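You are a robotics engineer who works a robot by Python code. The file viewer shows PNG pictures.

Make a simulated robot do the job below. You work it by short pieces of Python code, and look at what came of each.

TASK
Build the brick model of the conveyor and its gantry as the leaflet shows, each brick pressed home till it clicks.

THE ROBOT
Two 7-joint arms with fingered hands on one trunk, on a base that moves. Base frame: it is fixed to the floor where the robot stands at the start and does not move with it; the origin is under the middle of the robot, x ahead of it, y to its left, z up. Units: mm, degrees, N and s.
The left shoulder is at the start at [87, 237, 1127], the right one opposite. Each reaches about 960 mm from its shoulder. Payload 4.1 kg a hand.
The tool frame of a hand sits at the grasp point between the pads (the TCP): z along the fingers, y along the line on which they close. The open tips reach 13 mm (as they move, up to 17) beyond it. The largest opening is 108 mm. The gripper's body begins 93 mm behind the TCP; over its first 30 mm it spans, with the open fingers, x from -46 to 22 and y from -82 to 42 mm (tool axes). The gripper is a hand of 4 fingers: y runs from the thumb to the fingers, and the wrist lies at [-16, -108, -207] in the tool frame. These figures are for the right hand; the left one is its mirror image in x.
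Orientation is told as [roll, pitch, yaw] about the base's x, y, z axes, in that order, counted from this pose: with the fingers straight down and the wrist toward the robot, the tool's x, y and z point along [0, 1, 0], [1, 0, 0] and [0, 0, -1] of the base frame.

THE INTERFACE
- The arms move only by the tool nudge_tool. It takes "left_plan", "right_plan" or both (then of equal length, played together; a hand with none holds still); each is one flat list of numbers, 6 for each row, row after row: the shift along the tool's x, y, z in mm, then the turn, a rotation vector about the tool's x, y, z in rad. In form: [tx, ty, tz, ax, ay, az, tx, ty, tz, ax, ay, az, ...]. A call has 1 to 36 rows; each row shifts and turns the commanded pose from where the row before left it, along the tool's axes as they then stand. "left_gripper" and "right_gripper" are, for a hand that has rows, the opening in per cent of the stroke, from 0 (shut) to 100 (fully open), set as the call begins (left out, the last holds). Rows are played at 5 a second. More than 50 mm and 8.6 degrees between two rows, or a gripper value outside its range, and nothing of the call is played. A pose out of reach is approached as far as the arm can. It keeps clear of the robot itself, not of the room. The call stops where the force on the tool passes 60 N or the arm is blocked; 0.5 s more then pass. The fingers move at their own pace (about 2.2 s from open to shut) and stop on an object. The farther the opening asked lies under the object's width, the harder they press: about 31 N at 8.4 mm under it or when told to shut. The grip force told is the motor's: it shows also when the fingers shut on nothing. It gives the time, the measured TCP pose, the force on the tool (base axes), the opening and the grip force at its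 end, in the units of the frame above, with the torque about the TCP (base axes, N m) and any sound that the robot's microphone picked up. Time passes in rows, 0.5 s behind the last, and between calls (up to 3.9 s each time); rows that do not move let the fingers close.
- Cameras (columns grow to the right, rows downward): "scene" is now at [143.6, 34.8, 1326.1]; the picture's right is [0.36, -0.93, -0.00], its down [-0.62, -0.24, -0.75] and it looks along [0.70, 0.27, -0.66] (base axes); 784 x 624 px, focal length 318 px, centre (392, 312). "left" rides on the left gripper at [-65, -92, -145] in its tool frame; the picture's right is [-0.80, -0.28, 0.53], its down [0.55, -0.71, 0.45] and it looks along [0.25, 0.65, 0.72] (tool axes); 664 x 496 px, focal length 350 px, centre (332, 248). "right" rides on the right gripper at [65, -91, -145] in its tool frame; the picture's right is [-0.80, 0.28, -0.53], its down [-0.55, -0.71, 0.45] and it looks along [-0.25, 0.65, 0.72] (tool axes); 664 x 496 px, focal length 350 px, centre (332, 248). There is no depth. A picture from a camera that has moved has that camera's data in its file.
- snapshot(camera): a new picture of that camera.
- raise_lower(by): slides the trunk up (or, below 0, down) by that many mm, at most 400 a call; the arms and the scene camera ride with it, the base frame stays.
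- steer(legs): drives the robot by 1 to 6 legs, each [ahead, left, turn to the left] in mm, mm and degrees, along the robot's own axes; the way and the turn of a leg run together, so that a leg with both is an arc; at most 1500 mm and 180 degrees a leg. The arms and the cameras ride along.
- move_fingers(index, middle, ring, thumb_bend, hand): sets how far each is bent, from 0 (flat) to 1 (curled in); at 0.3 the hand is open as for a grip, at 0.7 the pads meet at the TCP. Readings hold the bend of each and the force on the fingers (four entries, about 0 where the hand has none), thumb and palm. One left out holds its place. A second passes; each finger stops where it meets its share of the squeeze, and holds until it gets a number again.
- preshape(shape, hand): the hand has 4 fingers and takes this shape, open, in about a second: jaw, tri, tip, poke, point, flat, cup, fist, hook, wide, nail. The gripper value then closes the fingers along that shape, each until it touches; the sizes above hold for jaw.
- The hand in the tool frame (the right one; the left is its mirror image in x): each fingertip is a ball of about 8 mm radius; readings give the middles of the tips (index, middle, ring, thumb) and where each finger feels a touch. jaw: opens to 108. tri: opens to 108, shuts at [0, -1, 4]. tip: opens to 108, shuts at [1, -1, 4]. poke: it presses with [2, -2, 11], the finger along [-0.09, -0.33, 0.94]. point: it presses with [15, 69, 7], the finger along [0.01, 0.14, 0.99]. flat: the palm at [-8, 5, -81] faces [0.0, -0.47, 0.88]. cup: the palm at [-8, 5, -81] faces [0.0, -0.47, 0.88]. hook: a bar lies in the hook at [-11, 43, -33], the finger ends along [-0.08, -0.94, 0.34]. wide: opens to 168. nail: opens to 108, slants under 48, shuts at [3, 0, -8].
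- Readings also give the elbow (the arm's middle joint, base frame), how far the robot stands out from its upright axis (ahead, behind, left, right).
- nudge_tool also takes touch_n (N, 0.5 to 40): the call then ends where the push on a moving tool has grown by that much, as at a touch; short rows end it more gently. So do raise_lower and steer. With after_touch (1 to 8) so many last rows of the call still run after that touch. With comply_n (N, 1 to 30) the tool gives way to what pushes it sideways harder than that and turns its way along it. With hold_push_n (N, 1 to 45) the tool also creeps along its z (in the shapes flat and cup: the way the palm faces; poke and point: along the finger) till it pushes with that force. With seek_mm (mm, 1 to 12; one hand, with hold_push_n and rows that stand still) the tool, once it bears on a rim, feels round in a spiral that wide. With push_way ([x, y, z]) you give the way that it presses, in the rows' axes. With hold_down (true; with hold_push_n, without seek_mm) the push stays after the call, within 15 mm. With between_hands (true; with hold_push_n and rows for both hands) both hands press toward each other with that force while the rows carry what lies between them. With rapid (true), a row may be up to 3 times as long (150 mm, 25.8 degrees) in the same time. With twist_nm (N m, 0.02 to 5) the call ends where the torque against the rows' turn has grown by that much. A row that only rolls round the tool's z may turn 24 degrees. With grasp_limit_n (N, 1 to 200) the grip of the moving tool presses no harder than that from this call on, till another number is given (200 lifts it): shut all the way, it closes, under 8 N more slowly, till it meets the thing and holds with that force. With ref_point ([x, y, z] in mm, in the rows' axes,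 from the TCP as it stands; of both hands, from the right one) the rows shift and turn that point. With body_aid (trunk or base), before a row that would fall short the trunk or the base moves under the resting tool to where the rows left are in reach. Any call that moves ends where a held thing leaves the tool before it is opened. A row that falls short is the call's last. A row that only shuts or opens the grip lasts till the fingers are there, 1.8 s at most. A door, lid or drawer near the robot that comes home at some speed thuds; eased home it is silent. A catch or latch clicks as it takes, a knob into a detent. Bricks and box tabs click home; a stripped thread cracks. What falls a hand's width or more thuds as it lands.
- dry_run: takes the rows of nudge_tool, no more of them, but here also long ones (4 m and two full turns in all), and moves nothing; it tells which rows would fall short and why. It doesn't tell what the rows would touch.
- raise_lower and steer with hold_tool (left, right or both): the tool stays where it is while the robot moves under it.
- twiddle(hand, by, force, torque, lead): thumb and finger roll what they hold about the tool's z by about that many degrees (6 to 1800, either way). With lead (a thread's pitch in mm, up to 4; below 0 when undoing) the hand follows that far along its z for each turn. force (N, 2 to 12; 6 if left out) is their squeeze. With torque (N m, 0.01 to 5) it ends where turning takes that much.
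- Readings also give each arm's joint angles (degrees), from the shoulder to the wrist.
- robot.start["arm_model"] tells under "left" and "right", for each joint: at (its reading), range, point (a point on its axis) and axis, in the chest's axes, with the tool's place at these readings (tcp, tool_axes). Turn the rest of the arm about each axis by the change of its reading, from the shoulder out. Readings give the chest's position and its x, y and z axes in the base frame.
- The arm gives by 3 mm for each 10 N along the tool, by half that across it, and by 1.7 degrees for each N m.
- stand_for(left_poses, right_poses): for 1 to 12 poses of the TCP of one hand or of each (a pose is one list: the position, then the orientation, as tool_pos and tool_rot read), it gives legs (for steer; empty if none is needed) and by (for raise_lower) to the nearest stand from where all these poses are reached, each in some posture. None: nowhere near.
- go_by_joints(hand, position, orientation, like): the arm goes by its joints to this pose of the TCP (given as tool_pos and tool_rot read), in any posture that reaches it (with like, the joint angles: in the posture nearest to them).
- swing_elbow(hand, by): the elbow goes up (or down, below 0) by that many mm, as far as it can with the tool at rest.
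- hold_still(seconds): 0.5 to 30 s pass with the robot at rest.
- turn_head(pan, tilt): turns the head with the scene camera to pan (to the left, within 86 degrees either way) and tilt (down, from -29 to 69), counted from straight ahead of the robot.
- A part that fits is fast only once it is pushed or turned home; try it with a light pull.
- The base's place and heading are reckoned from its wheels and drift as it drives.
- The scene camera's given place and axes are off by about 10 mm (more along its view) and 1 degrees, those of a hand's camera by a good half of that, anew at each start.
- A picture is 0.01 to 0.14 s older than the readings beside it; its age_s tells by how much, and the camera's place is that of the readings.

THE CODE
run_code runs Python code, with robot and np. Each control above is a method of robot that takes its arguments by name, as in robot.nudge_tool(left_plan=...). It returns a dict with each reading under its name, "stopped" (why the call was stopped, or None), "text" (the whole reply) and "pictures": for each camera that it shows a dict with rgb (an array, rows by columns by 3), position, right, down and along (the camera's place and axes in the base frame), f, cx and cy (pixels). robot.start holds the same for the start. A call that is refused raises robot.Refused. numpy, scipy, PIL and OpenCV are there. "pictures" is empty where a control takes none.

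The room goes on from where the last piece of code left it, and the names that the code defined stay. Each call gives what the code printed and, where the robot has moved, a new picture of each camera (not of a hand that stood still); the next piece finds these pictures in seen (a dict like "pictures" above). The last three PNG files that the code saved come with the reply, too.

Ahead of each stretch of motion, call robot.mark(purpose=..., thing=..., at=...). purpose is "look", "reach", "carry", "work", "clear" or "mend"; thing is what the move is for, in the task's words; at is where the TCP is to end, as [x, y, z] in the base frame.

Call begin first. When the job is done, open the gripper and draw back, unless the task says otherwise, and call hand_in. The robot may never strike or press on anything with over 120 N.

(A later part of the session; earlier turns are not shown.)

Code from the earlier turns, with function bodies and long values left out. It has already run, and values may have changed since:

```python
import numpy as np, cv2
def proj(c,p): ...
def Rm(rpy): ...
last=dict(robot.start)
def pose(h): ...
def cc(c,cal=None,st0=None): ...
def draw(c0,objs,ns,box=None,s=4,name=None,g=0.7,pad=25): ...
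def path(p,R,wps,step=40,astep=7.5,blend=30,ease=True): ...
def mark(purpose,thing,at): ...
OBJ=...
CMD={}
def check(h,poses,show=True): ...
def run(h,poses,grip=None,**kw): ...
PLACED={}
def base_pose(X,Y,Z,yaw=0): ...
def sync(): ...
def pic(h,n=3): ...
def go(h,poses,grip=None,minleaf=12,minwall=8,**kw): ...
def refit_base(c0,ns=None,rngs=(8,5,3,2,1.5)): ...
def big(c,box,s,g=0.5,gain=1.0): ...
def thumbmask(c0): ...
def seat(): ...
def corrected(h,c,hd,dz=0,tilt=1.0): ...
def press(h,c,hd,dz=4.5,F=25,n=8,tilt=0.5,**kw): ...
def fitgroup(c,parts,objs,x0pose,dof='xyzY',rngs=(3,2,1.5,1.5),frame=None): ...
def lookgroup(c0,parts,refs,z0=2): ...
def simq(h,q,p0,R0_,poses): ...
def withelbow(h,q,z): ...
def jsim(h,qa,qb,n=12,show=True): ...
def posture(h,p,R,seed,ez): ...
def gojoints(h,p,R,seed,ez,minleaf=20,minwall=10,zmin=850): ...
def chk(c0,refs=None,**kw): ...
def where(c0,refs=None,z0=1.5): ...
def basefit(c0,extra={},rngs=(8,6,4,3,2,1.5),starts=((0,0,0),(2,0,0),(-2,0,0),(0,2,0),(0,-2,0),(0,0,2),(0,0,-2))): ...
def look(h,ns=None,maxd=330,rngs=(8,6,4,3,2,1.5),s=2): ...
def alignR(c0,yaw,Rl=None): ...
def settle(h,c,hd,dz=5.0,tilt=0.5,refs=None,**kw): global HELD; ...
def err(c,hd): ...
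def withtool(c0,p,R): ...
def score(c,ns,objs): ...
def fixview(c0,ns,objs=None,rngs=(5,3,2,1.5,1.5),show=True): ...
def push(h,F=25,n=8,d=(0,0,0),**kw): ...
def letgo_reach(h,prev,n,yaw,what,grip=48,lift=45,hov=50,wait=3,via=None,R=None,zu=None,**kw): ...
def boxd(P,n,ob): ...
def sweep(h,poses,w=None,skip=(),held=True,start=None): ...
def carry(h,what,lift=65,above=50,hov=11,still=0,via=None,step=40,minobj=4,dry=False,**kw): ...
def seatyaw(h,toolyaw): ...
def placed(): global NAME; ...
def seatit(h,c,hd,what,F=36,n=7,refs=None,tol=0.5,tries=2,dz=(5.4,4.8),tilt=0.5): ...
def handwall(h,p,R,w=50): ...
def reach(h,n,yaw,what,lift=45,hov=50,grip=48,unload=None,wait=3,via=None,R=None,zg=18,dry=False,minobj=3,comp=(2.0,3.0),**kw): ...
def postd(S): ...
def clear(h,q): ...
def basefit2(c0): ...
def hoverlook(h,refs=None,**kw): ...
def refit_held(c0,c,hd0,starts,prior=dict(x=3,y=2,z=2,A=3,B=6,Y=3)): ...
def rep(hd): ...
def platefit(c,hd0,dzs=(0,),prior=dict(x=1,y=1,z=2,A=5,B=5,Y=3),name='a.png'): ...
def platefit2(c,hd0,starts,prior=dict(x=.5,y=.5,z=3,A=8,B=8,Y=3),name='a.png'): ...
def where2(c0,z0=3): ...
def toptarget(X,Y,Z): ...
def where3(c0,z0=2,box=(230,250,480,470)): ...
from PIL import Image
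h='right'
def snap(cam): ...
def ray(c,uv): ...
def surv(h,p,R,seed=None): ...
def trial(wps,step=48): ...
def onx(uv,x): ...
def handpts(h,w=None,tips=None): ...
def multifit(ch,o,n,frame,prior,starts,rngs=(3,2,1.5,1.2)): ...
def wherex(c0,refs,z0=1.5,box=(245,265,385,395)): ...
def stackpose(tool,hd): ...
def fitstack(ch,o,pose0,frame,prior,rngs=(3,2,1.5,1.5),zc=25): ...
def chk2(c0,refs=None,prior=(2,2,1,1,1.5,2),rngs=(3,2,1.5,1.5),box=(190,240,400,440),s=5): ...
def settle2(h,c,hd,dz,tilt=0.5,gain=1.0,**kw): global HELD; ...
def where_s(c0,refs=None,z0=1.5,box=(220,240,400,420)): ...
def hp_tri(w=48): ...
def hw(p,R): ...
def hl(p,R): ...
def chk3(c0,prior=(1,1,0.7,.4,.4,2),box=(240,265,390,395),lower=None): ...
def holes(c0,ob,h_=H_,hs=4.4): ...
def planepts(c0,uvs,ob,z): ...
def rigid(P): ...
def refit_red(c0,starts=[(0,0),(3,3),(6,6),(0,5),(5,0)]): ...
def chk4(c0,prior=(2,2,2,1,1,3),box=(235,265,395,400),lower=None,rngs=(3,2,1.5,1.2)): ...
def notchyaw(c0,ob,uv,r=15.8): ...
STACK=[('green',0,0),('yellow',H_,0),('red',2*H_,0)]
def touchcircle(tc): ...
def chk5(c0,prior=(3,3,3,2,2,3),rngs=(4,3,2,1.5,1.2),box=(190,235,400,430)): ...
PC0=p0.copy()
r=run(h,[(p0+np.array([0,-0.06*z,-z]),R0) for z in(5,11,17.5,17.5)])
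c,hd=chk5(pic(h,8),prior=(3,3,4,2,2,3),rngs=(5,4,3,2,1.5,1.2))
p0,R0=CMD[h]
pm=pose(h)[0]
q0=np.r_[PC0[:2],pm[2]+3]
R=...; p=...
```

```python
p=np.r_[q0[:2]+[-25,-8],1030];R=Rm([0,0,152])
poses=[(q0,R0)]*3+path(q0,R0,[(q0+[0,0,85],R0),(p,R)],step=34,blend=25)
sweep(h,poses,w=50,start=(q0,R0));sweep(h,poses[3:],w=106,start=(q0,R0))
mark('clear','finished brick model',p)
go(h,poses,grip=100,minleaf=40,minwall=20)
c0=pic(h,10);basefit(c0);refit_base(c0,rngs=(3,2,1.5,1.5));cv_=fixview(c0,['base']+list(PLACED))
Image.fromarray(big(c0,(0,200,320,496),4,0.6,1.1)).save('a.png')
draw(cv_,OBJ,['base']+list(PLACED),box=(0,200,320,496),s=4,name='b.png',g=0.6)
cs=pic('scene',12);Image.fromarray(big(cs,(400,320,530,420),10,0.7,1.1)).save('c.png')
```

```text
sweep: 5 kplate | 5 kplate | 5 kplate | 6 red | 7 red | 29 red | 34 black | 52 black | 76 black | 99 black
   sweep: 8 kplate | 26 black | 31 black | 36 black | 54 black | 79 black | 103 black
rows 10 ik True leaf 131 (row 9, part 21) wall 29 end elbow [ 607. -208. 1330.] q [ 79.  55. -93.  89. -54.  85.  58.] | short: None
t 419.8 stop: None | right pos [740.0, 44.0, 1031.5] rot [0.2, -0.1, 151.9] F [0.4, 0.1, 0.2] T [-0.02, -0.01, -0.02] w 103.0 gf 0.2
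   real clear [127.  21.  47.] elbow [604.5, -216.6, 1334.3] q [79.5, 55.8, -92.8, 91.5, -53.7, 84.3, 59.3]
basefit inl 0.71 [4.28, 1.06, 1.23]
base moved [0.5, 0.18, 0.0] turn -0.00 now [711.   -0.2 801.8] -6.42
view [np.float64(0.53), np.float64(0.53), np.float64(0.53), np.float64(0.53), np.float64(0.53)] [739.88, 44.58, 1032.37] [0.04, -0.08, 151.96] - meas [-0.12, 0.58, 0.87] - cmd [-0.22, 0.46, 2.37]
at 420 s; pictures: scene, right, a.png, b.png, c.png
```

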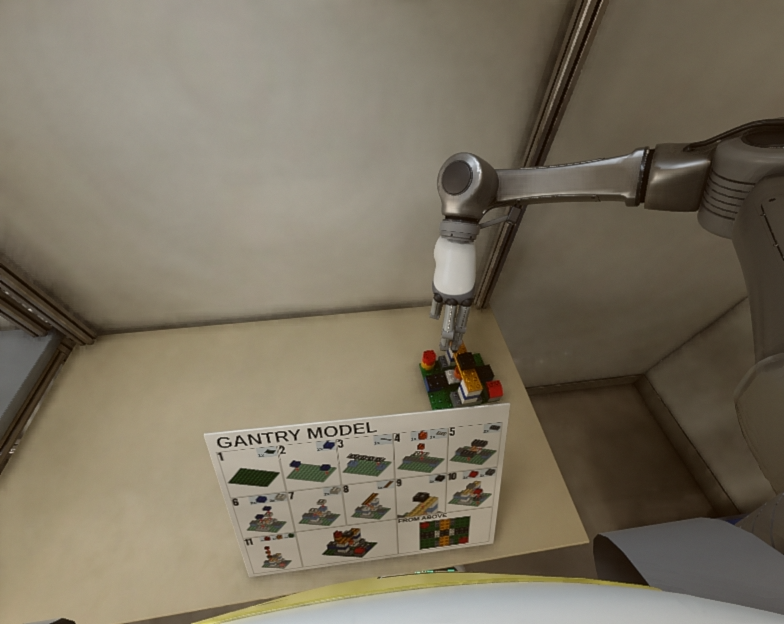

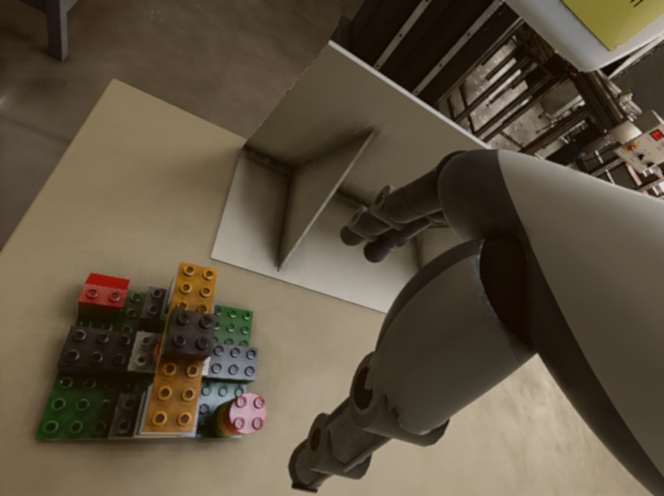

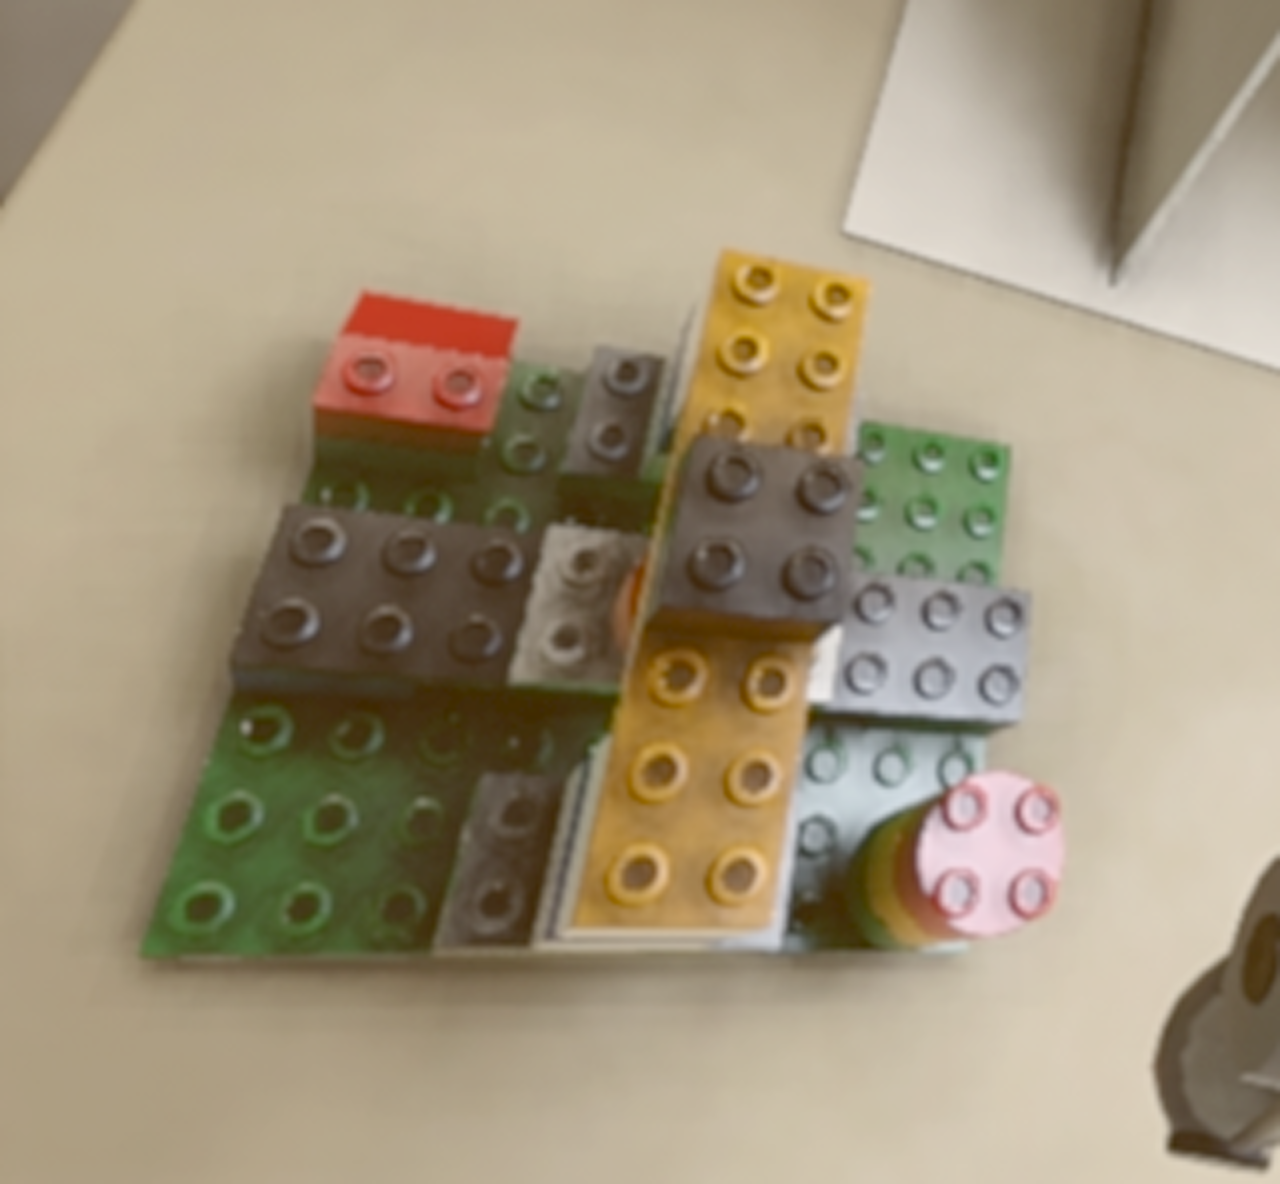

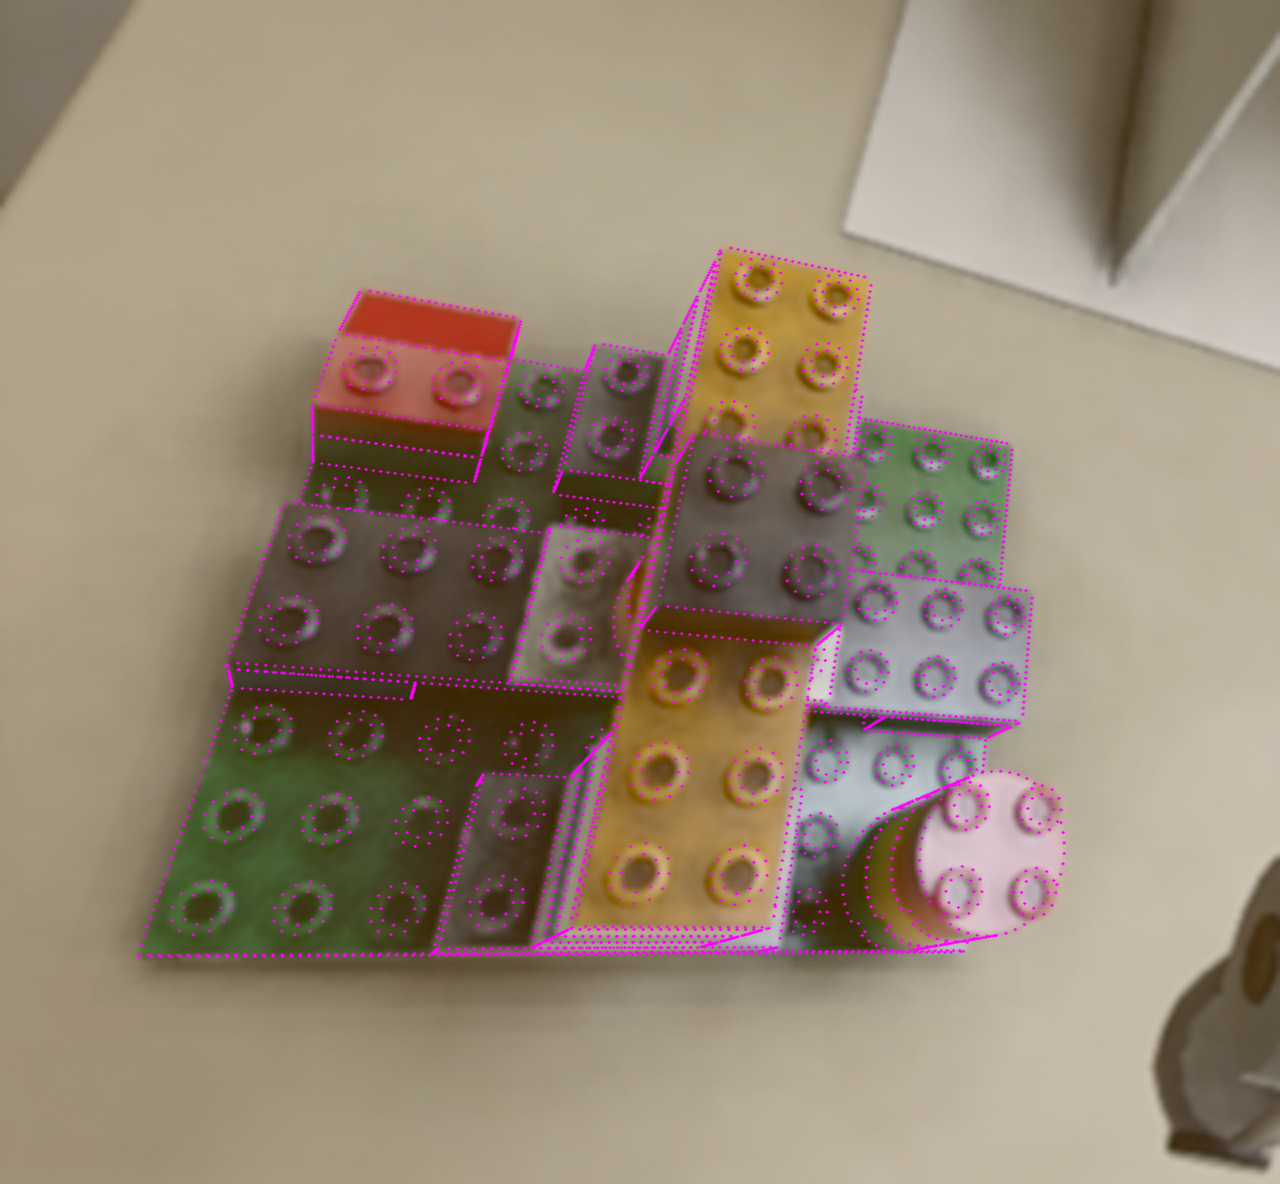

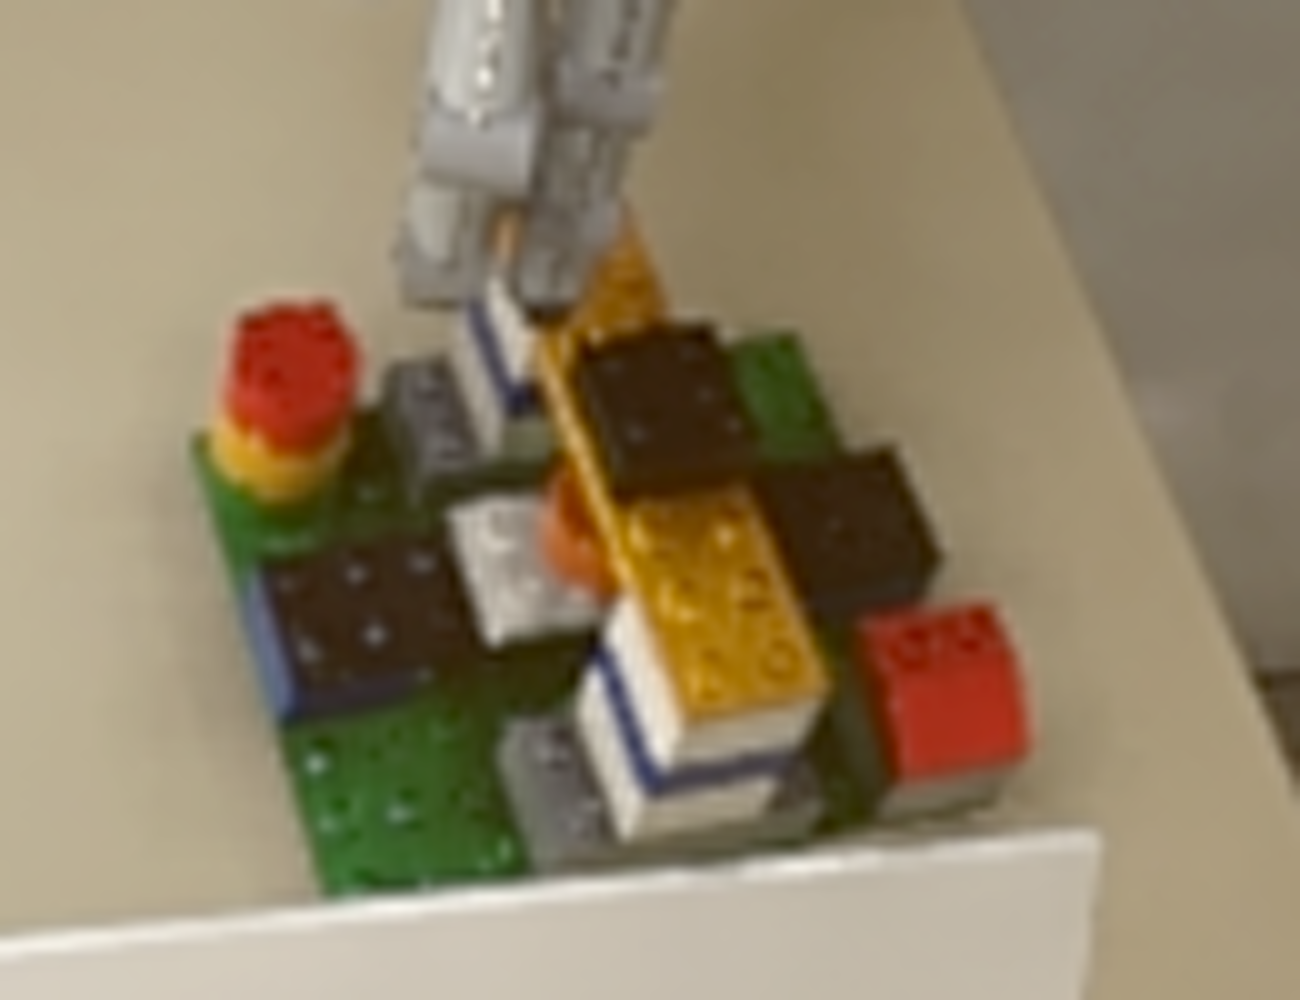

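```python
cs=pic('scene',16)
Image.fromarray(big(cs,(235,460,505,580),6,0.8,1.15)).save('a.png')
Image.fromarray(big(cs,(315,505,485,565),9,0.7,1.15)).save('b.png')
print(len(PLACED),[n for n in OBJ if n not in PLACED]);print({k:tuple(np.round(v,1).tolist()) for k,v in PLACED.items()})
import os;print([f for f in os.listdir('.') if f.endswith('.png')])
print(last['right_wrist_force'],last['left_wrist_force'],last['right_grip_width'],last['left_grip_width'])
```

```text
20 ['base']
{'blue3': (0, 64, 0, 0), 'blue4': (0, -64, 0, 0), 'kplate': (0.0, 0.0, 19.2, 0.0), 'wplate': (0.0, 0.0, 25.6, 0.0), 'orange': (0.0, 0.0, 32.0, 0.0), 'greyB': (48, 0, 0, 0), 'greyA': (-48, 0, 0, 90), 'whiteC': (48.0, 0.0, 19.2, 0.0), 'whiteB': (-48.0, 0.0, 19.2, 0.0), 'blue1': (48.0, 0.0, 38.4, 0.0), 'blue2': (-48.0, 0.0, 38.4, 0.0), 'whiteA': (-48.0, 0.0, 57.6, 0.0), 'whiteD': (48.0, 0.0, 57.6, 0.0), 'yplate': (0.0, 0.0, 76.8, 90.0), 'black': (0.0, 0.0, 83.2, 0.0), 'grey22': (-48, -64, 0, 0), 'slope': (-48.0, -64.0, 19.2, 0.0), 'green': (48, 64, 0, 90), 'yellow': (48.0, 64.0, 19.2, 90.0), 'red': (48.0, 64.0, 38.4, 90.0)}
['a.png', 'c.png', 'b.png']
[0.4, 0.1, 0.2] [0.0, -0.2, 0.2] 103.0 107.9
at 420 s; pictures: a.png, b.png
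```

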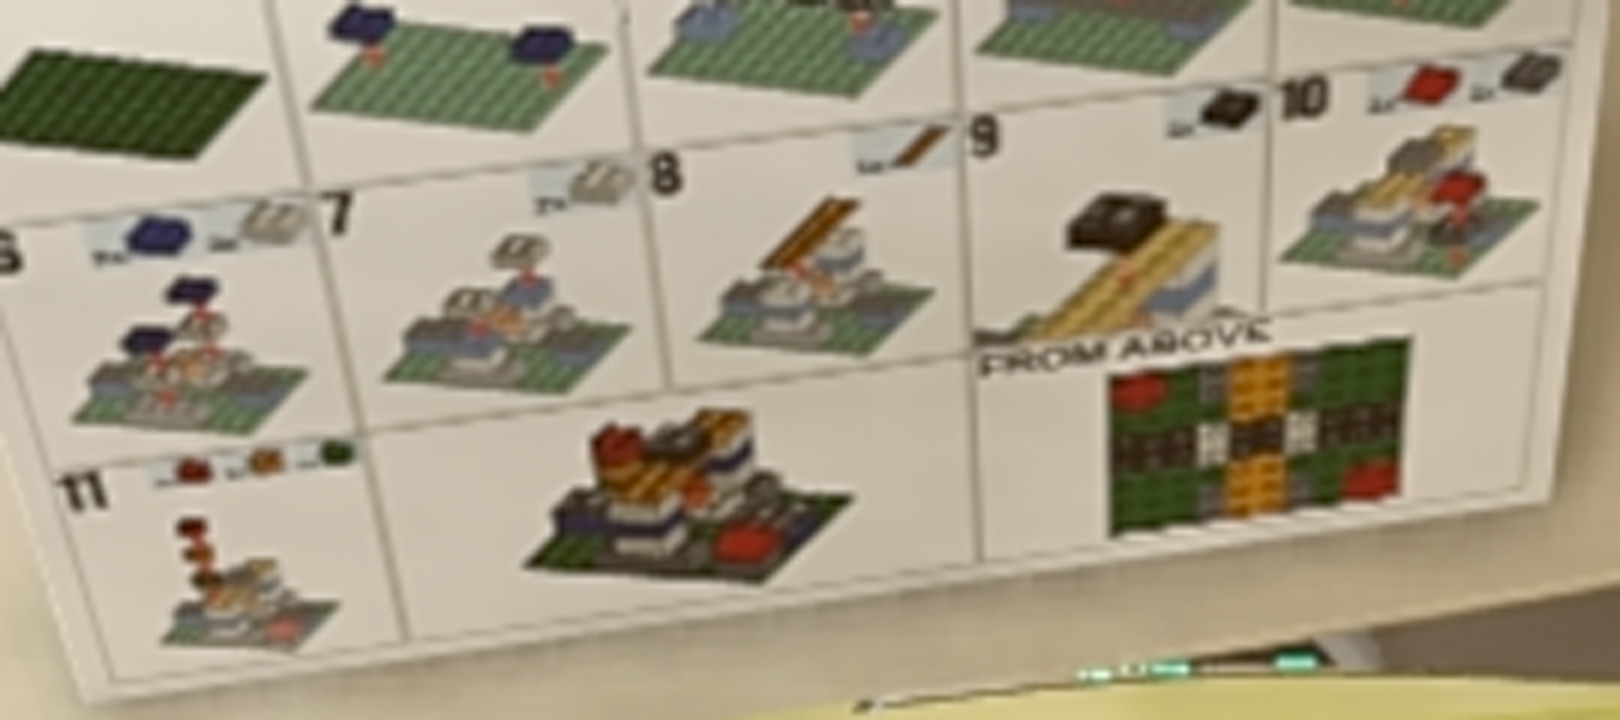

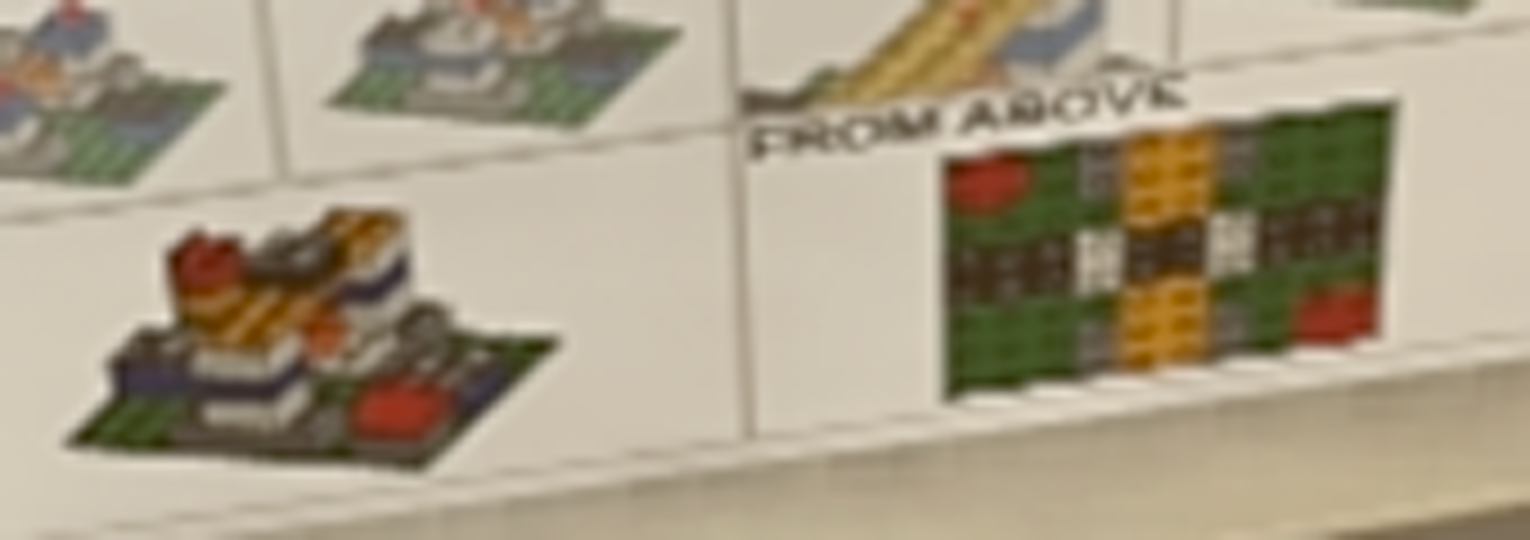

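Request:
hand_in()

```text
Handed in.
```

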